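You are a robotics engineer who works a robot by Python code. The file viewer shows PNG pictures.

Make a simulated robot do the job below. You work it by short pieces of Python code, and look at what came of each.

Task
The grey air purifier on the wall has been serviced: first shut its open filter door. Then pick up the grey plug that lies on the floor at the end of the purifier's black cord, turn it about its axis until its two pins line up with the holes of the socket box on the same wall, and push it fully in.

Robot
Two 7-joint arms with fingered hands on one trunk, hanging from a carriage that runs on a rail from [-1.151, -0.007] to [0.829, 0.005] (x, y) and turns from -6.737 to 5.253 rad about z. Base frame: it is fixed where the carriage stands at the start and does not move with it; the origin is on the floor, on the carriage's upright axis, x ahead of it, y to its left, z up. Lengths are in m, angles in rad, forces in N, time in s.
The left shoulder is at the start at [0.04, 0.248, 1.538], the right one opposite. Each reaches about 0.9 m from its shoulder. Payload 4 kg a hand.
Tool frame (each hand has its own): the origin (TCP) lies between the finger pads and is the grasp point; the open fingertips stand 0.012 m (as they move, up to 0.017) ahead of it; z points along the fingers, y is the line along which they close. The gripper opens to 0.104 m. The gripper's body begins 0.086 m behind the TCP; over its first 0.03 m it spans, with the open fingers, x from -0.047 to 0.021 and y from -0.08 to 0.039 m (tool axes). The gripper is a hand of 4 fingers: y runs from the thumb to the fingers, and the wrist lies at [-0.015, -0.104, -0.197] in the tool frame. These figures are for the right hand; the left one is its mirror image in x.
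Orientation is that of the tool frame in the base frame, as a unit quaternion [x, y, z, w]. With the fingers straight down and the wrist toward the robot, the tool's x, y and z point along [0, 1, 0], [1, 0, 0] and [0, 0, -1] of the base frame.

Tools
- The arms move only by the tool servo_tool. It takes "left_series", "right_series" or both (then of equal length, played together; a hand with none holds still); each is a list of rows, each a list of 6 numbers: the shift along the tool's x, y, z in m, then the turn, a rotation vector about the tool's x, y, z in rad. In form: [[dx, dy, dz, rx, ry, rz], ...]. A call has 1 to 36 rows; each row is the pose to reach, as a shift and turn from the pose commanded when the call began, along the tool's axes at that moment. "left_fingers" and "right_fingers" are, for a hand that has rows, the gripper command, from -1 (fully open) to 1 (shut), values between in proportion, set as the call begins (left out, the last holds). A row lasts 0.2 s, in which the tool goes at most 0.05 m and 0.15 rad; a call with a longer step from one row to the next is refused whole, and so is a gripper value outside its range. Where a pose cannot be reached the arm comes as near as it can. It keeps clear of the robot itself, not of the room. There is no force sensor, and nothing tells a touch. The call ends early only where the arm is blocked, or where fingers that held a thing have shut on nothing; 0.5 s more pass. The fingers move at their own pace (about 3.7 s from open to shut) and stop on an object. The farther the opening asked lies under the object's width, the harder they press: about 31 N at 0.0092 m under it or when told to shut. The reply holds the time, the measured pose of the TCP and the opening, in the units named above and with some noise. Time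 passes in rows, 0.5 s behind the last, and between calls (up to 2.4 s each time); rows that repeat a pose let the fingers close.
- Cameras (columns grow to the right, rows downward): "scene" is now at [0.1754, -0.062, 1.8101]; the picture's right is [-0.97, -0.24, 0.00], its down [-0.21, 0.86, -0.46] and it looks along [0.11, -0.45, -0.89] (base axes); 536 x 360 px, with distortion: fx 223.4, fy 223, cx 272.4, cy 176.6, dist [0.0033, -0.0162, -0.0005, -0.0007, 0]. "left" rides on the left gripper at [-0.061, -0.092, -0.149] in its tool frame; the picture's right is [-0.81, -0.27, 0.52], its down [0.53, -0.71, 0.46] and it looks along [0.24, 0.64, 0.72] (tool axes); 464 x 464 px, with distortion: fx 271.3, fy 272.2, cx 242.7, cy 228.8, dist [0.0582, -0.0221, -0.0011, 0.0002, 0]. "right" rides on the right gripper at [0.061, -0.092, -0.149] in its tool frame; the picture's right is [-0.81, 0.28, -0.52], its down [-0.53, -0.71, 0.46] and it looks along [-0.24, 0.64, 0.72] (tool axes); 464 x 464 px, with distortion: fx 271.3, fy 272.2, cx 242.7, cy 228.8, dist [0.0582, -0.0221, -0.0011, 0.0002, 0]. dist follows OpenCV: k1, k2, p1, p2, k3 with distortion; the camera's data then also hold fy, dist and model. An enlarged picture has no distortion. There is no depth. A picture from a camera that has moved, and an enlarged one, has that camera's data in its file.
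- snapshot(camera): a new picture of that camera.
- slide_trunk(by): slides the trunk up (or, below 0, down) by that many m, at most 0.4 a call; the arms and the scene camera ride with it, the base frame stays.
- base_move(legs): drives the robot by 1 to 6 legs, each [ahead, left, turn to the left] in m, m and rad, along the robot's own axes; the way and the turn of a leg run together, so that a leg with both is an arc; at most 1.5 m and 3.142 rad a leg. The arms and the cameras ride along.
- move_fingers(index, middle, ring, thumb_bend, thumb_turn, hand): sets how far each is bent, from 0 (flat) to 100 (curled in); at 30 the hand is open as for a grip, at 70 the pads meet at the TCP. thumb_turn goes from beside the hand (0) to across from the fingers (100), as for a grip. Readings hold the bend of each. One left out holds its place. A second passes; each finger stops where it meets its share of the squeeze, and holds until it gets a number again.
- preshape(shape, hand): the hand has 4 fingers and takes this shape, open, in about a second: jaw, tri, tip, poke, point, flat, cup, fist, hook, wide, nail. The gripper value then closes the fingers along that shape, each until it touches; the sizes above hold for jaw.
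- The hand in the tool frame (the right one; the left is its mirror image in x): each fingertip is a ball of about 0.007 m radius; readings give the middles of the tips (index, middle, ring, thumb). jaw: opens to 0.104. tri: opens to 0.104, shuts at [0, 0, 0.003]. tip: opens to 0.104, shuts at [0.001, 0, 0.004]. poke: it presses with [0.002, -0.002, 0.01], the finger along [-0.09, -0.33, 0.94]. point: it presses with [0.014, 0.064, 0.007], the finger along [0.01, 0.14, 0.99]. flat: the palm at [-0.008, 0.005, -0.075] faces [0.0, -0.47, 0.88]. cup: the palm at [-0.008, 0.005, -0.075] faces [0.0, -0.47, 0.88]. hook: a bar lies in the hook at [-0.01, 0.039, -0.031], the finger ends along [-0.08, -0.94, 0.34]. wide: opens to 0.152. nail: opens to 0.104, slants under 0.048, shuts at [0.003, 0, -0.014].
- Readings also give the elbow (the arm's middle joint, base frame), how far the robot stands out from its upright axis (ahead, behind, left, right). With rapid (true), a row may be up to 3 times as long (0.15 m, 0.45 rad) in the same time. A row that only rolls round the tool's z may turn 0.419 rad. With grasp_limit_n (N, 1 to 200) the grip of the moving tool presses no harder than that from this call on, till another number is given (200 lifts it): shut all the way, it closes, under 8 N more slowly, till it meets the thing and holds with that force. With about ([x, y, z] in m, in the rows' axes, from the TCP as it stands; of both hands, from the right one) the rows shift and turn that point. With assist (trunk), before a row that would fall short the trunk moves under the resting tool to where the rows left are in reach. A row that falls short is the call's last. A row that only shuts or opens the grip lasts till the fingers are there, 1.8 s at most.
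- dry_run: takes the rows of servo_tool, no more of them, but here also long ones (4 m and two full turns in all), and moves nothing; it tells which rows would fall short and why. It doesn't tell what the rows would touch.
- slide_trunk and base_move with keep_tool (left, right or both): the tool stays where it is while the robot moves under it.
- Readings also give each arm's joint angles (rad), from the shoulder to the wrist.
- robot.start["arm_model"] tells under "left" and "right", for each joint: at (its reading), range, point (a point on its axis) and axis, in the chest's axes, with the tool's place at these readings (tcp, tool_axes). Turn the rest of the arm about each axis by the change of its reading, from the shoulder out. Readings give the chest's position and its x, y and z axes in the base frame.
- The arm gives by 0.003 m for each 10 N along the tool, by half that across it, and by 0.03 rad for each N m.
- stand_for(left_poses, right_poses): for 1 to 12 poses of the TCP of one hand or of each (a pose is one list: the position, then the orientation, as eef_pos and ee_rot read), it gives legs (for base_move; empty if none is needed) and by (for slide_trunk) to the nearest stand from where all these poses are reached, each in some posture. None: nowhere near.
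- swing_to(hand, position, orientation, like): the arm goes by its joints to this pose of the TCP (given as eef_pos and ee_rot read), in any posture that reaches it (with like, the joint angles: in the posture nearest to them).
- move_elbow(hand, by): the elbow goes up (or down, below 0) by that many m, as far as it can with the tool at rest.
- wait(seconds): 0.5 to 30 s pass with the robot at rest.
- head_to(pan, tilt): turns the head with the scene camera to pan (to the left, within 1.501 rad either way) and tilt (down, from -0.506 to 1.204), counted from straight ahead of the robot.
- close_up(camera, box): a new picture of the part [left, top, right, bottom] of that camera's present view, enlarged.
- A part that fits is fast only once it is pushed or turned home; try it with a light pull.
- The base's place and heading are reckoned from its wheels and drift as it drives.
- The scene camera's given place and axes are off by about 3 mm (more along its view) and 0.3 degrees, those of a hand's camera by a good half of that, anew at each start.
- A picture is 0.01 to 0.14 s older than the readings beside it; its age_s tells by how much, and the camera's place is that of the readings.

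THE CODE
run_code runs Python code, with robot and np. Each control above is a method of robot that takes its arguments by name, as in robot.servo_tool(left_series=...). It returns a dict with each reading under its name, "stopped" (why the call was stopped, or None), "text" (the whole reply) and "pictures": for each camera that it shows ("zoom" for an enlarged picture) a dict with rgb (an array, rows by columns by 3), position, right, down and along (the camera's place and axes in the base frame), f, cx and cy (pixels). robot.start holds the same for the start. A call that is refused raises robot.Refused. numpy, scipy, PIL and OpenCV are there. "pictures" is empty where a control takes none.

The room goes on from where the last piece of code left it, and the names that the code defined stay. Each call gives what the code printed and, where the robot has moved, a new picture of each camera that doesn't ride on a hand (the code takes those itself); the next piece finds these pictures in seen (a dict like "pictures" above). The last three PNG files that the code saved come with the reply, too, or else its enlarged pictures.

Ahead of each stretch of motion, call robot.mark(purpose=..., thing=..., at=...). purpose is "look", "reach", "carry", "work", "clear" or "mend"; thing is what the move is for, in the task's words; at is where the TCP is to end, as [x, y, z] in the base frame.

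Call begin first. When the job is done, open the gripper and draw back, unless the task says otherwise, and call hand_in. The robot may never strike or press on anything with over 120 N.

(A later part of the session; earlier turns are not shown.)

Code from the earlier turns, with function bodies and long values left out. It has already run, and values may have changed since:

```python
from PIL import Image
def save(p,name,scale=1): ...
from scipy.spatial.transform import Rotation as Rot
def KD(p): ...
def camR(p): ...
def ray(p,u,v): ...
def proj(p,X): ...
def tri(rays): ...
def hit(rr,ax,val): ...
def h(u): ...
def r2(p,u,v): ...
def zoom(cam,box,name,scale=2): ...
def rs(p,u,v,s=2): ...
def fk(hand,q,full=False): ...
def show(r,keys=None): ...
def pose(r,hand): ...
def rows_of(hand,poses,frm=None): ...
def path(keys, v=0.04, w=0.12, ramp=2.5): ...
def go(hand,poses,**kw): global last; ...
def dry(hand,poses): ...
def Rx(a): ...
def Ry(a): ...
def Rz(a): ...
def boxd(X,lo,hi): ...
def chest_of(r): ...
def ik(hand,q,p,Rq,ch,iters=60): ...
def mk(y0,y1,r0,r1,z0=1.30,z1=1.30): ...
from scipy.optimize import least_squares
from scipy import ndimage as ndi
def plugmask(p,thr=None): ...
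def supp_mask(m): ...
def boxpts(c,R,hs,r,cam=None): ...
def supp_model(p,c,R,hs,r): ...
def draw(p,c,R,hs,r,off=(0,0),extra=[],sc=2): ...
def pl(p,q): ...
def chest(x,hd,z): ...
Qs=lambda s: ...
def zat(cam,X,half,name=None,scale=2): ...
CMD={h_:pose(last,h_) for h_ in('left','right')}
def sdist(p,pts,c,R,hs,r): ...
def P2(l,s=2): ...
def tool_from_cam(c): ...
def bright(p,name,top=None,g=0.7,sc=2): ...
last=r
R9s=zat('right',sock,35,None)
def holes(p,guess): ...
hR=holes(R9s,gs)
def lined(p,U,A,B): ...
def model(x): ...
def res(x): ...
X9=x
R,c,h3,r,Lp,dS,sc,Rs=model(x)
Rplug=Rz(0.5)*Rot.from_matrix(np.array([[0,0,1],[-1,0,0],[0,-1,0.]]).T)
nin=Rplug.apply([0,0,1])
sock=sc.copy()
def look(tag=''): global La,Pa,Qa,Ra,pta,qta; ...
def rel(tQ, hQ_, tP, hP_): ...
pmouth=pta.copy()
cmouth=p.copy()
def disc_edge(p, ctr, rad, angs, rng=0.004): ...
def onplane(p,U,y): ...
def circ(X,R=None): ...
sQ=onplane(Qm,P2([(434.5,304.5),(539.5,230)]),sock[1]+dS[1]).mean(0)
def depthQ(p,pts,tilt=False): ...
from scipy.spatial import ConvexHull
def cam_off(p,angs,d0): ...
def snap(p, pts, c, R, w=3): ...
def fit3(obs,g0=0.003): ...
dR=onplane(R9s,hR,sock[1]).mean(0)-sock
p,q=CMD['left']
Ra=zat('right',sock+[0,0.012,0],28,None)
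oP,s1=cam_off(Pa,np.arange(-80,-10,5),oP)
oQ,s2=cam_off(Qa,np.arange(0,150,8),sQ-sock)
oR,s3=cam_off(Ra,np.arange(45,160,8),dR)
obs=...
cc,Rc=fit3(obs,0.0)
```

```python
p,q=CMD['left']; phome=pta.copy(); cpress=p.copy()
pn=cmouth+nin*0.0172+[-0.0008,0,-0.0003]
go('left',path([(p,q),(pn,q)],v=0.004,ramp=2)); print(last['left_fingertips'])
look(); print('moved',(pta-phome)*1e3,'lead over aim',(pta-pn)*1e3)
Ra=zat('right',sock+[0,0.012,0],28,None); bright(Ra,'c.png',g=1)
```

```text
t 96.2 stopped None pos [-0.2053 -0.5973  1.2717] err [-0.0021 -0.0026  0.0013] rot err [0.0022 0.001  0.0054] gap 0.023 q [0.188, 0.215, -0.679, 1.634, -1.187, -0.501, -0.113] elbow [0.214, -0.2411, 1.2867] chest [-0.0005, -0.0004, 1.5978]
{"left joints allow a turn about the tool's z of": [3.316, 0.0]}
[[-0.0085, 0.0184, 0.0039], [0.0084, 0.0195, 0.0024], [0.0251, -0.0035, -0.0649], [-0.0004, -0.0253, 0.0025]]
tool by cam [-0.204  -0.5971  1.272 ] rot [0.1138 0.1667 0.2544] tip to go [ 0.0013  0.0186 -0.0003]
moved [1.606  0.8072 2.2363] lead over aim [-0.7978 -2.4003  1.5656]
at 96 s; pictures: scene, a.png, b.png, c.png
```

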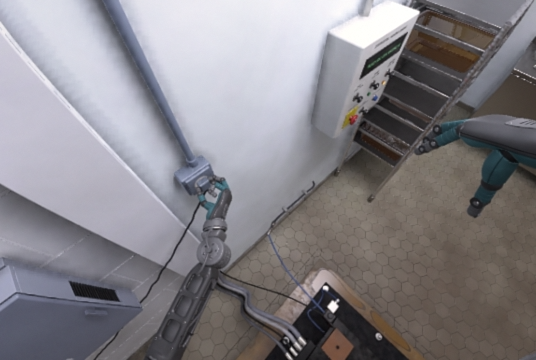

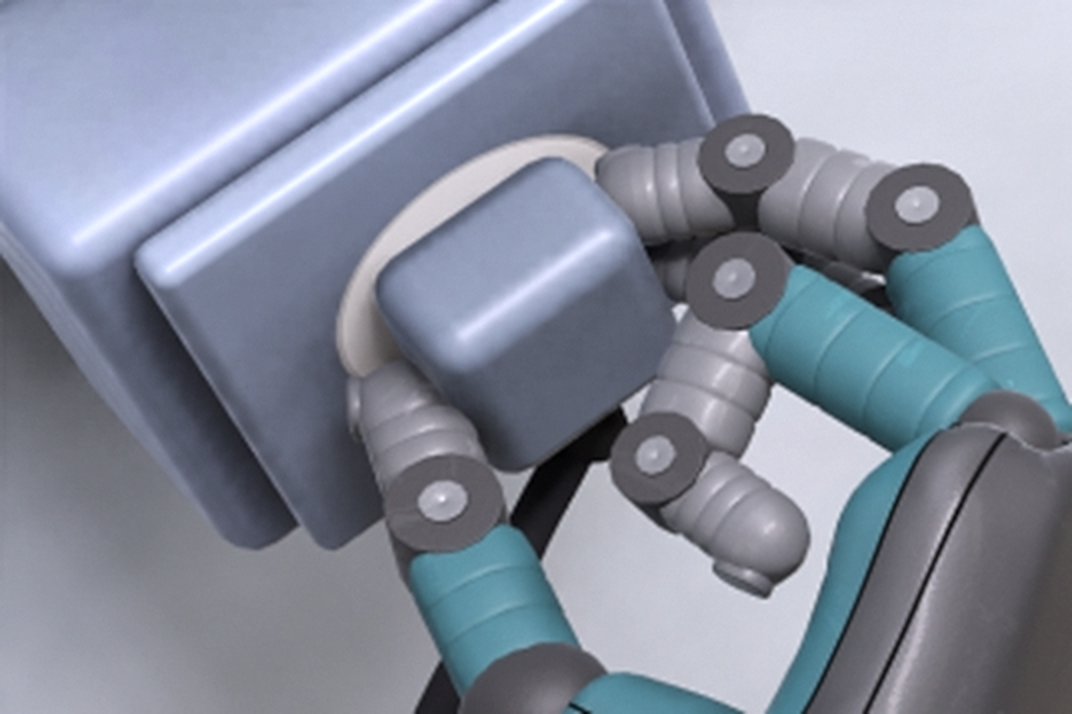

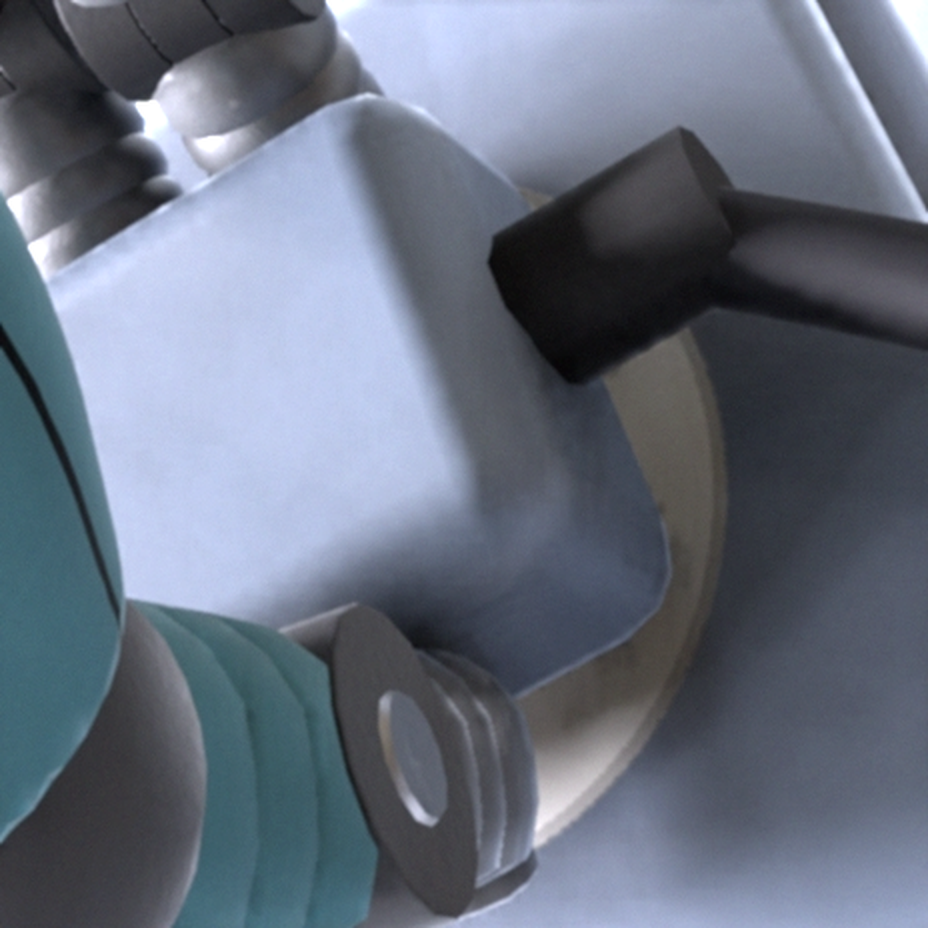

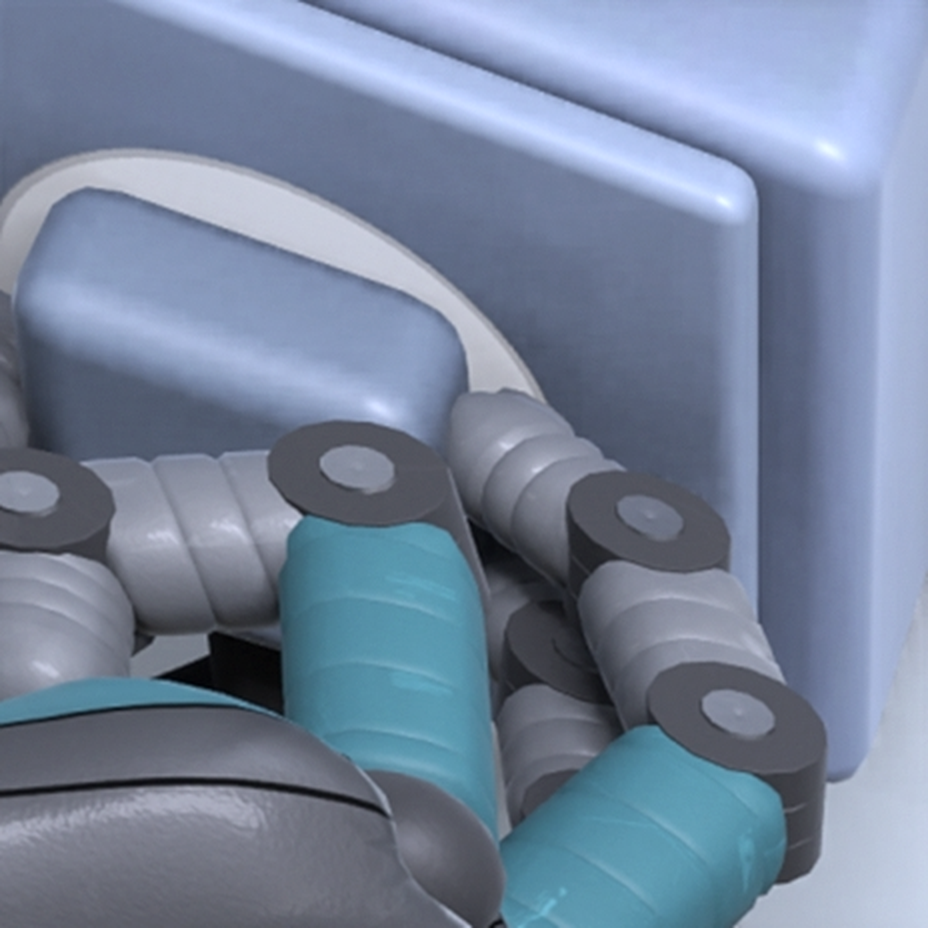

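```python
p,q=CMD['left']; Q4=Qa
go('left',[(p-nin*0.001,q),(p-nin*0.002,q)]); print(last['left_fingertips'])
look(); print('moved',(pta-phome)*1e3,'lead over aim',(pta-CMD['left'][0])*1e3)
```

```text
t 96.8 stopped None pos [-0.2052 -0.5971  1.2718] err [-0.002  -0.0044  0.0014] rot err [ 0.0022 -0.003   0.0055] gap 0.0235 q [0.187, 0.216, -0.681, 1.635, -1.183, -0.503, -0.117] elbow [0.214, -0.2411, 1.2867] chest [-0.0005, -0.0006, 1.5979]
{"left joints allow a turn about the tool's z of": [3.316, 0.0]}
[[-0.0073, 0.0194, 0.0044], [0.009, 0.0194, 0.0032], [0.0251, -0.0035, -0.0649], [-0.0004, -0.0253, 0.0025]]
tool by cam [-0.2039 -0.597   1.272 ] rot [0.1142 0.0596 0.2984] tip to go [ 0.0012  0.0185 -0.0004]
moved [1.7005 0.9385 2.2684] lead over aim [-0.6858 -4.269   1.5977]
at 97 s; pictures: scene, a.png, b.png
```

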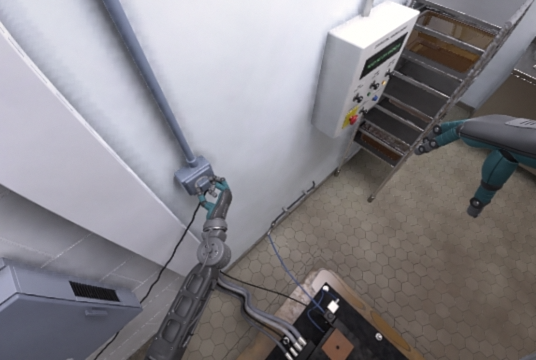

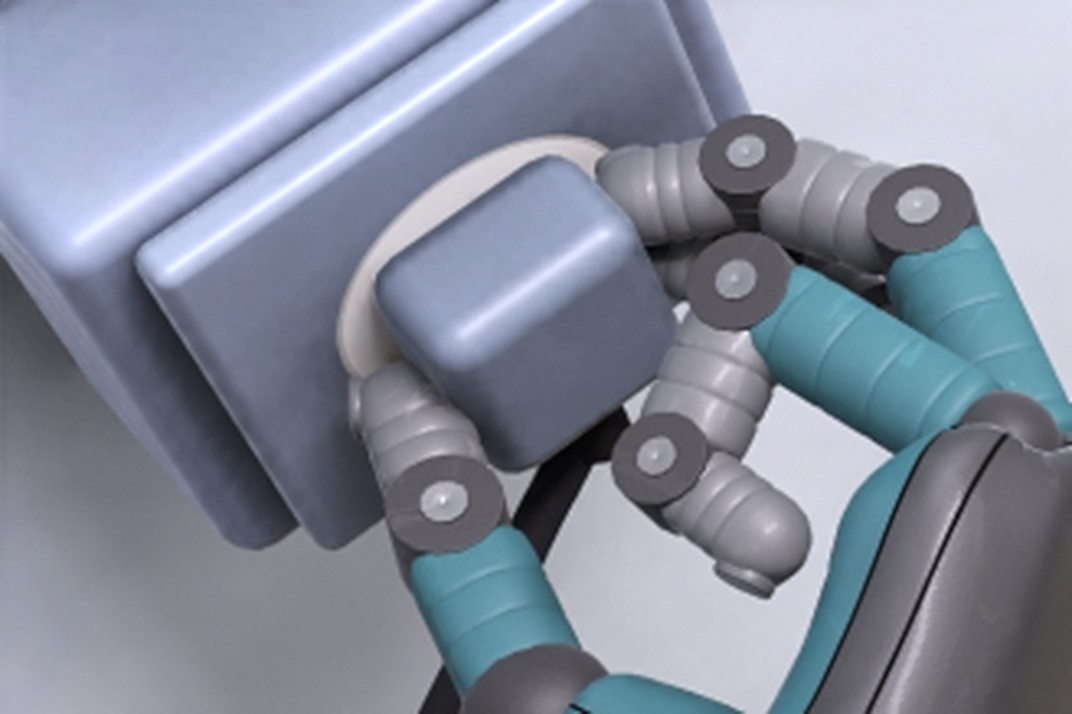

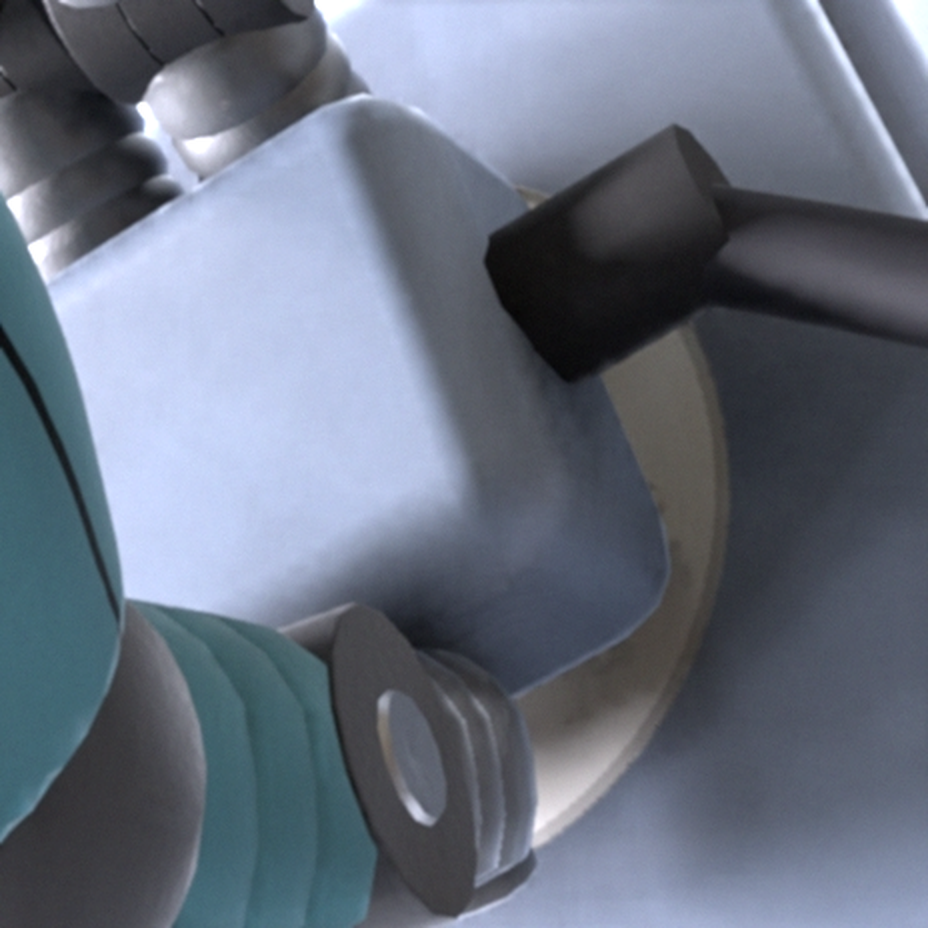

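```python
p,q=CMD['left']; pn2=p+nin*0.002; pend=pn2-nin*0.14+[0,0,0.005]
robot.mark(purpose='clear',thing='grey plug',at=[float(v) for v in pend])
go('left',[(pn2,q)]*5,left_fingers=-1); ft=np.array(last['left_fingertips']); print(ft)
if ft[0,1]>0.026 and ft[1,1]>0.026 and ft[3,1]<-0.030:
    pp=path([CMD['left'],(pend,q)],v=0.025,ramp=3); d=dry('left',pp)
    if d['text'].startswith('every row'): go('left',pp); print(last['left_fingertips'])
Qa=zat('scene',sock+[0,0.018,0],17,None); bright(Qa,'a.png',g=1)
Pa=zat('left',sock+[0,0.01,0],45,None); bright(Pa,'b.png',g=1)
Ra=zat('right',sock+[0,0.012,0],28,None); bright(Ra,'c.png',g=1)
```

```text
t 98.2 stopped None pos [-0.2057 -0.5952  1.2711] err [-0.0025 -0.0005  0.0007] rot err [-0.0018  0.003   0.0035] gap 0.097 q [0.185, 0.215, -0.681, 1.637, -1.194, -0.501, -0.11] elbow [0.213, -0.2418, 1.2885] chest [-0.0004, -0.0004, 1.5979]
{"left joints allow a turn about the tool's z of": [3.316, 0.0]}
[[-0.009   0.0576  0.004 ]
 [ 0.0077  0.0586  0.0043]
 [ 0.0249 -0.0067 -0.0556]
 [-0.0008 -0.0594  0.0011]]
every row is in reach
left fingertips at the last pose, as now bent (base frame): [[-0.263, -0.461, 1.27], [-0.265, -0.46, 1.286], [-0.199, -0.4, 1.301], [-0.146, -0.457, 1.276]]
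t 100.3 stopped None pos [-0.2051 -0.457   1.2788] err [-0.0007 -0.0023  0.0034] rot err [0.0002 0.003  0.0015] gap 0.0972 q [0.0, 0.23, -0.888, 1.874, -1.316, -0.742, -0.154] elbow [0.2415, -0.1846, 1.2775] chest [-0.0004, -0.0004, 1.5981]
{"left joints allow a turn about the tool's z of": [2.094, -1.745]}
[[-0.009, 0.0576, 0.004], [0.0077, 0.0586, 0.0043], [0.0249, -0.0067, -0.0556], [-0.0008, -0.0594, 0.0011]]
at 101 s; pictures: scene, a.png, b.png, c.png
```

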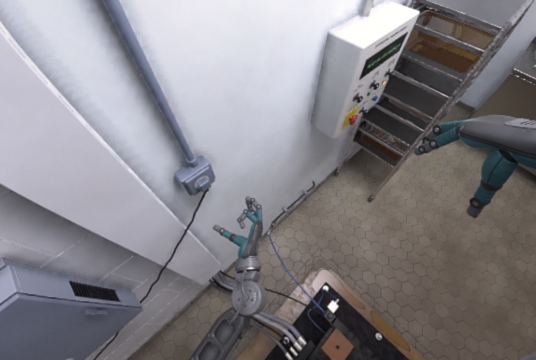

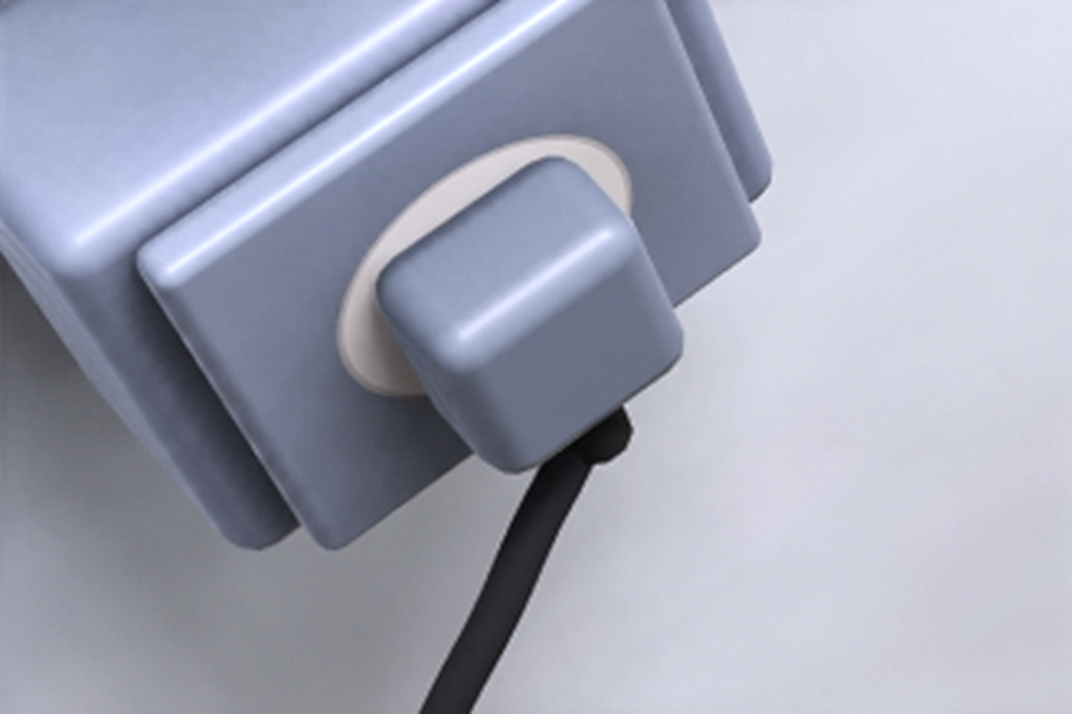

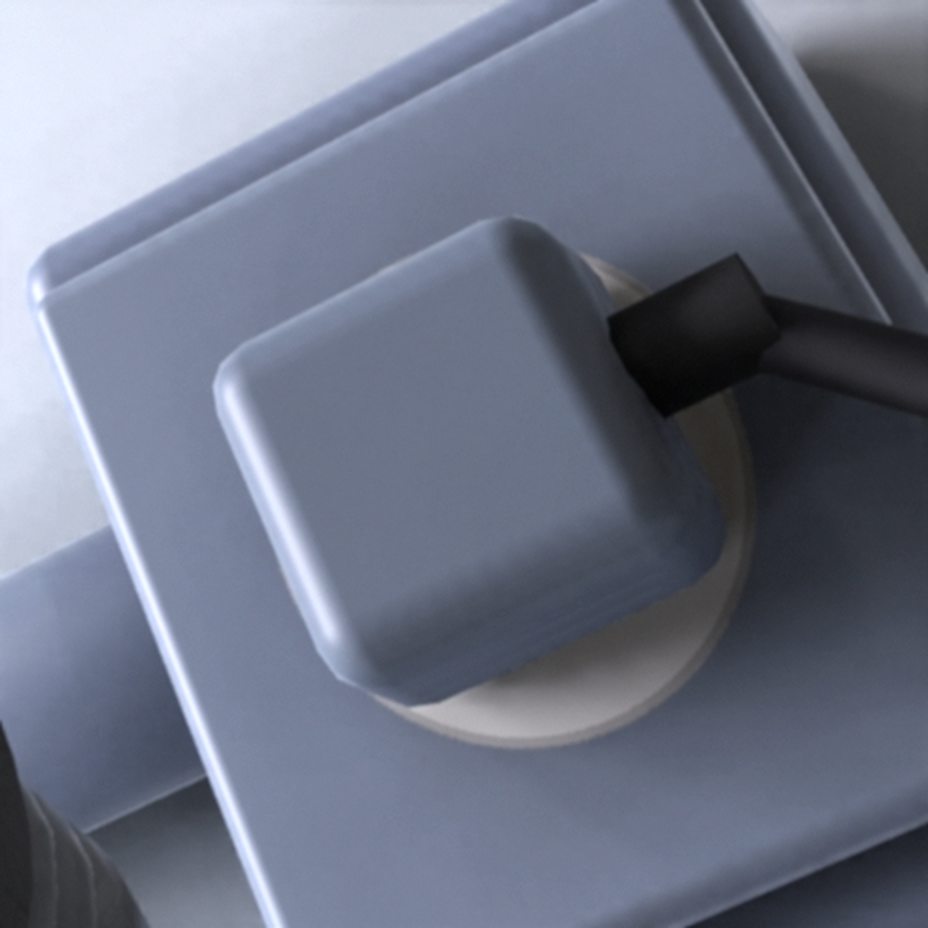

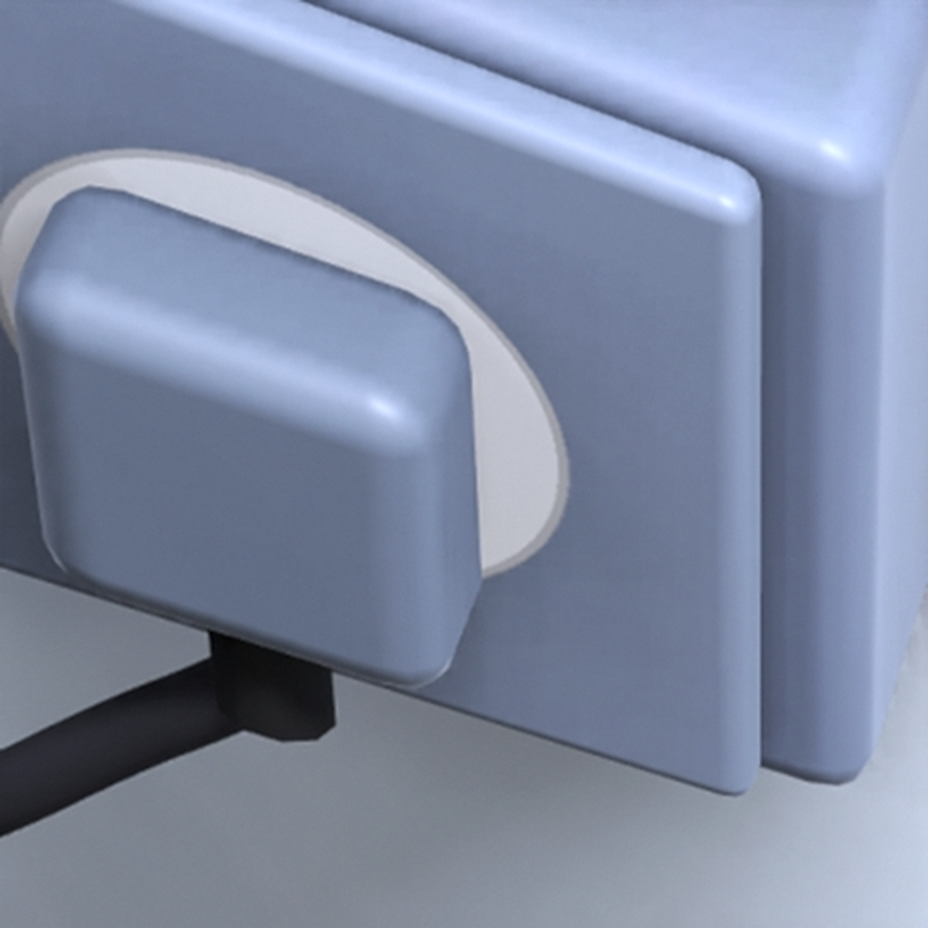

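```python
oP,s1=cam_off(Pa,np.arange(-80,35,5),np.zeros(3)); oQ,s2=cam_off(Qa,np.arange(-30,175,8),sQ-sock); oR,s3=cam_off(Ra,np.arange(60,220,8),dR); print(oP,s1,oQ,s2,oR,s3)
obs=[(Qa,oQ,[(377,293),(387,266),(414,246),(469,208),(529,165),(555,156),(583,170),(628,214),(655,268),(682,335),(675,365),(640,391),(590,427),(546,461),(516,472),(480,458),(440,412),(398,343)]),
 (Pa,oP,[(214,390),(222,364),(245,346),(330,301),(470,226),(510,216),(540,226),(575,254),(690,445),(715,497),(724,535),(712,570),(685,587),(600,628),(520,668),(445,700),(405,705),(340,680),(316,645),(265,530),(225,435)]),
 (Ra,oR,[(55,204),(90,186),(130,193),(210,222),(310,257),(405,291),(450,320),(469,355),(476,470),(482,575),(465,625),(445,672),(410,686),(350,673),(150,612),(70,575),(45,535),(30,420),(16,305),(35,245)])]
cc,Rc=fit3(obs,0.0)
D=zoom('scene',[0,245,170,360],None); bright(D,'a.png',g=0.8)
D2=zoom('scene',[0,275,50,310],None); bright(D2,'b.png',g=0.8)
```

```text
[-0.0001  0.     -0.0004] 4.394979249294954e-05 [-0.0038 -0.0007 -0.0007] 8.01926809545662e-05 [0.001  0.     0.0023] 3.4337476363153825e-05
gap mm -0.05 tilt(yaw,pitch,roll) [-0.3318 -0.9149 -0.1972] lateral mm [-0.0665  0.0286] rms 0.94
at 104 s; pictures: a.png, b.png
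```

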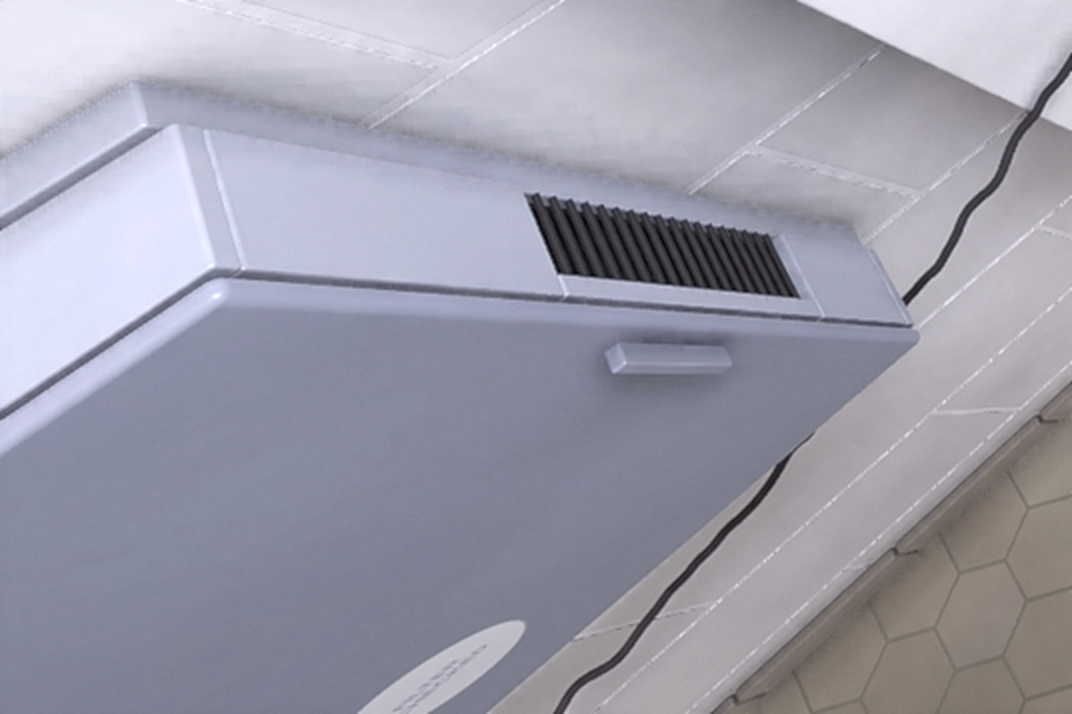

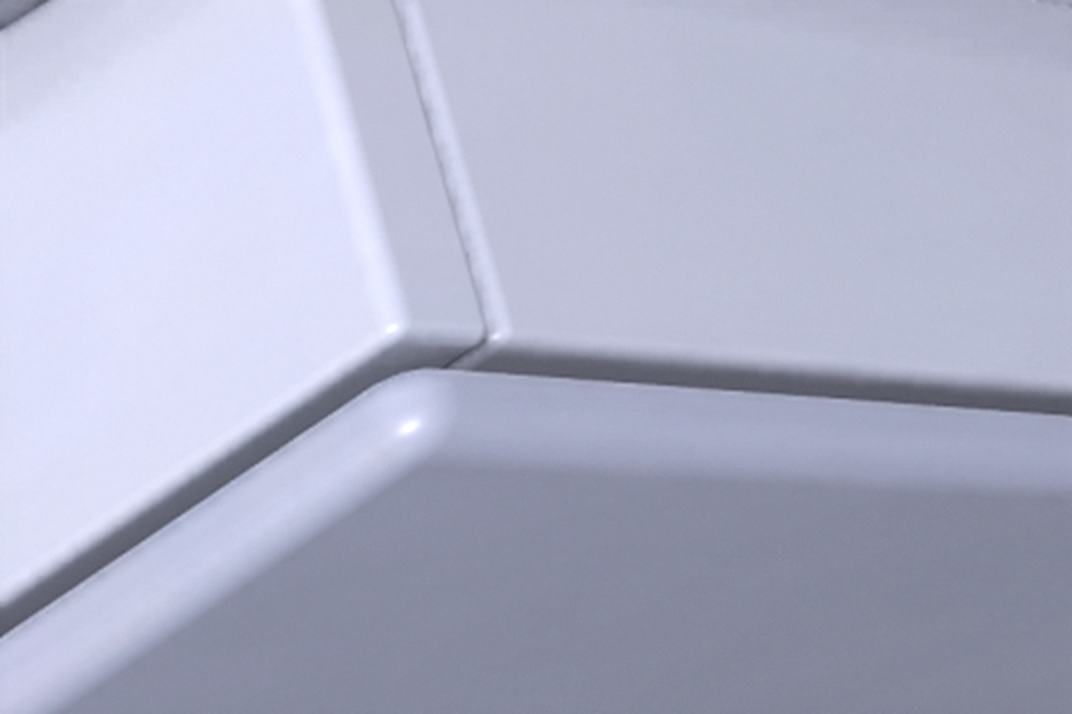

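Request:
hand_in()

```text
Handed in.
```

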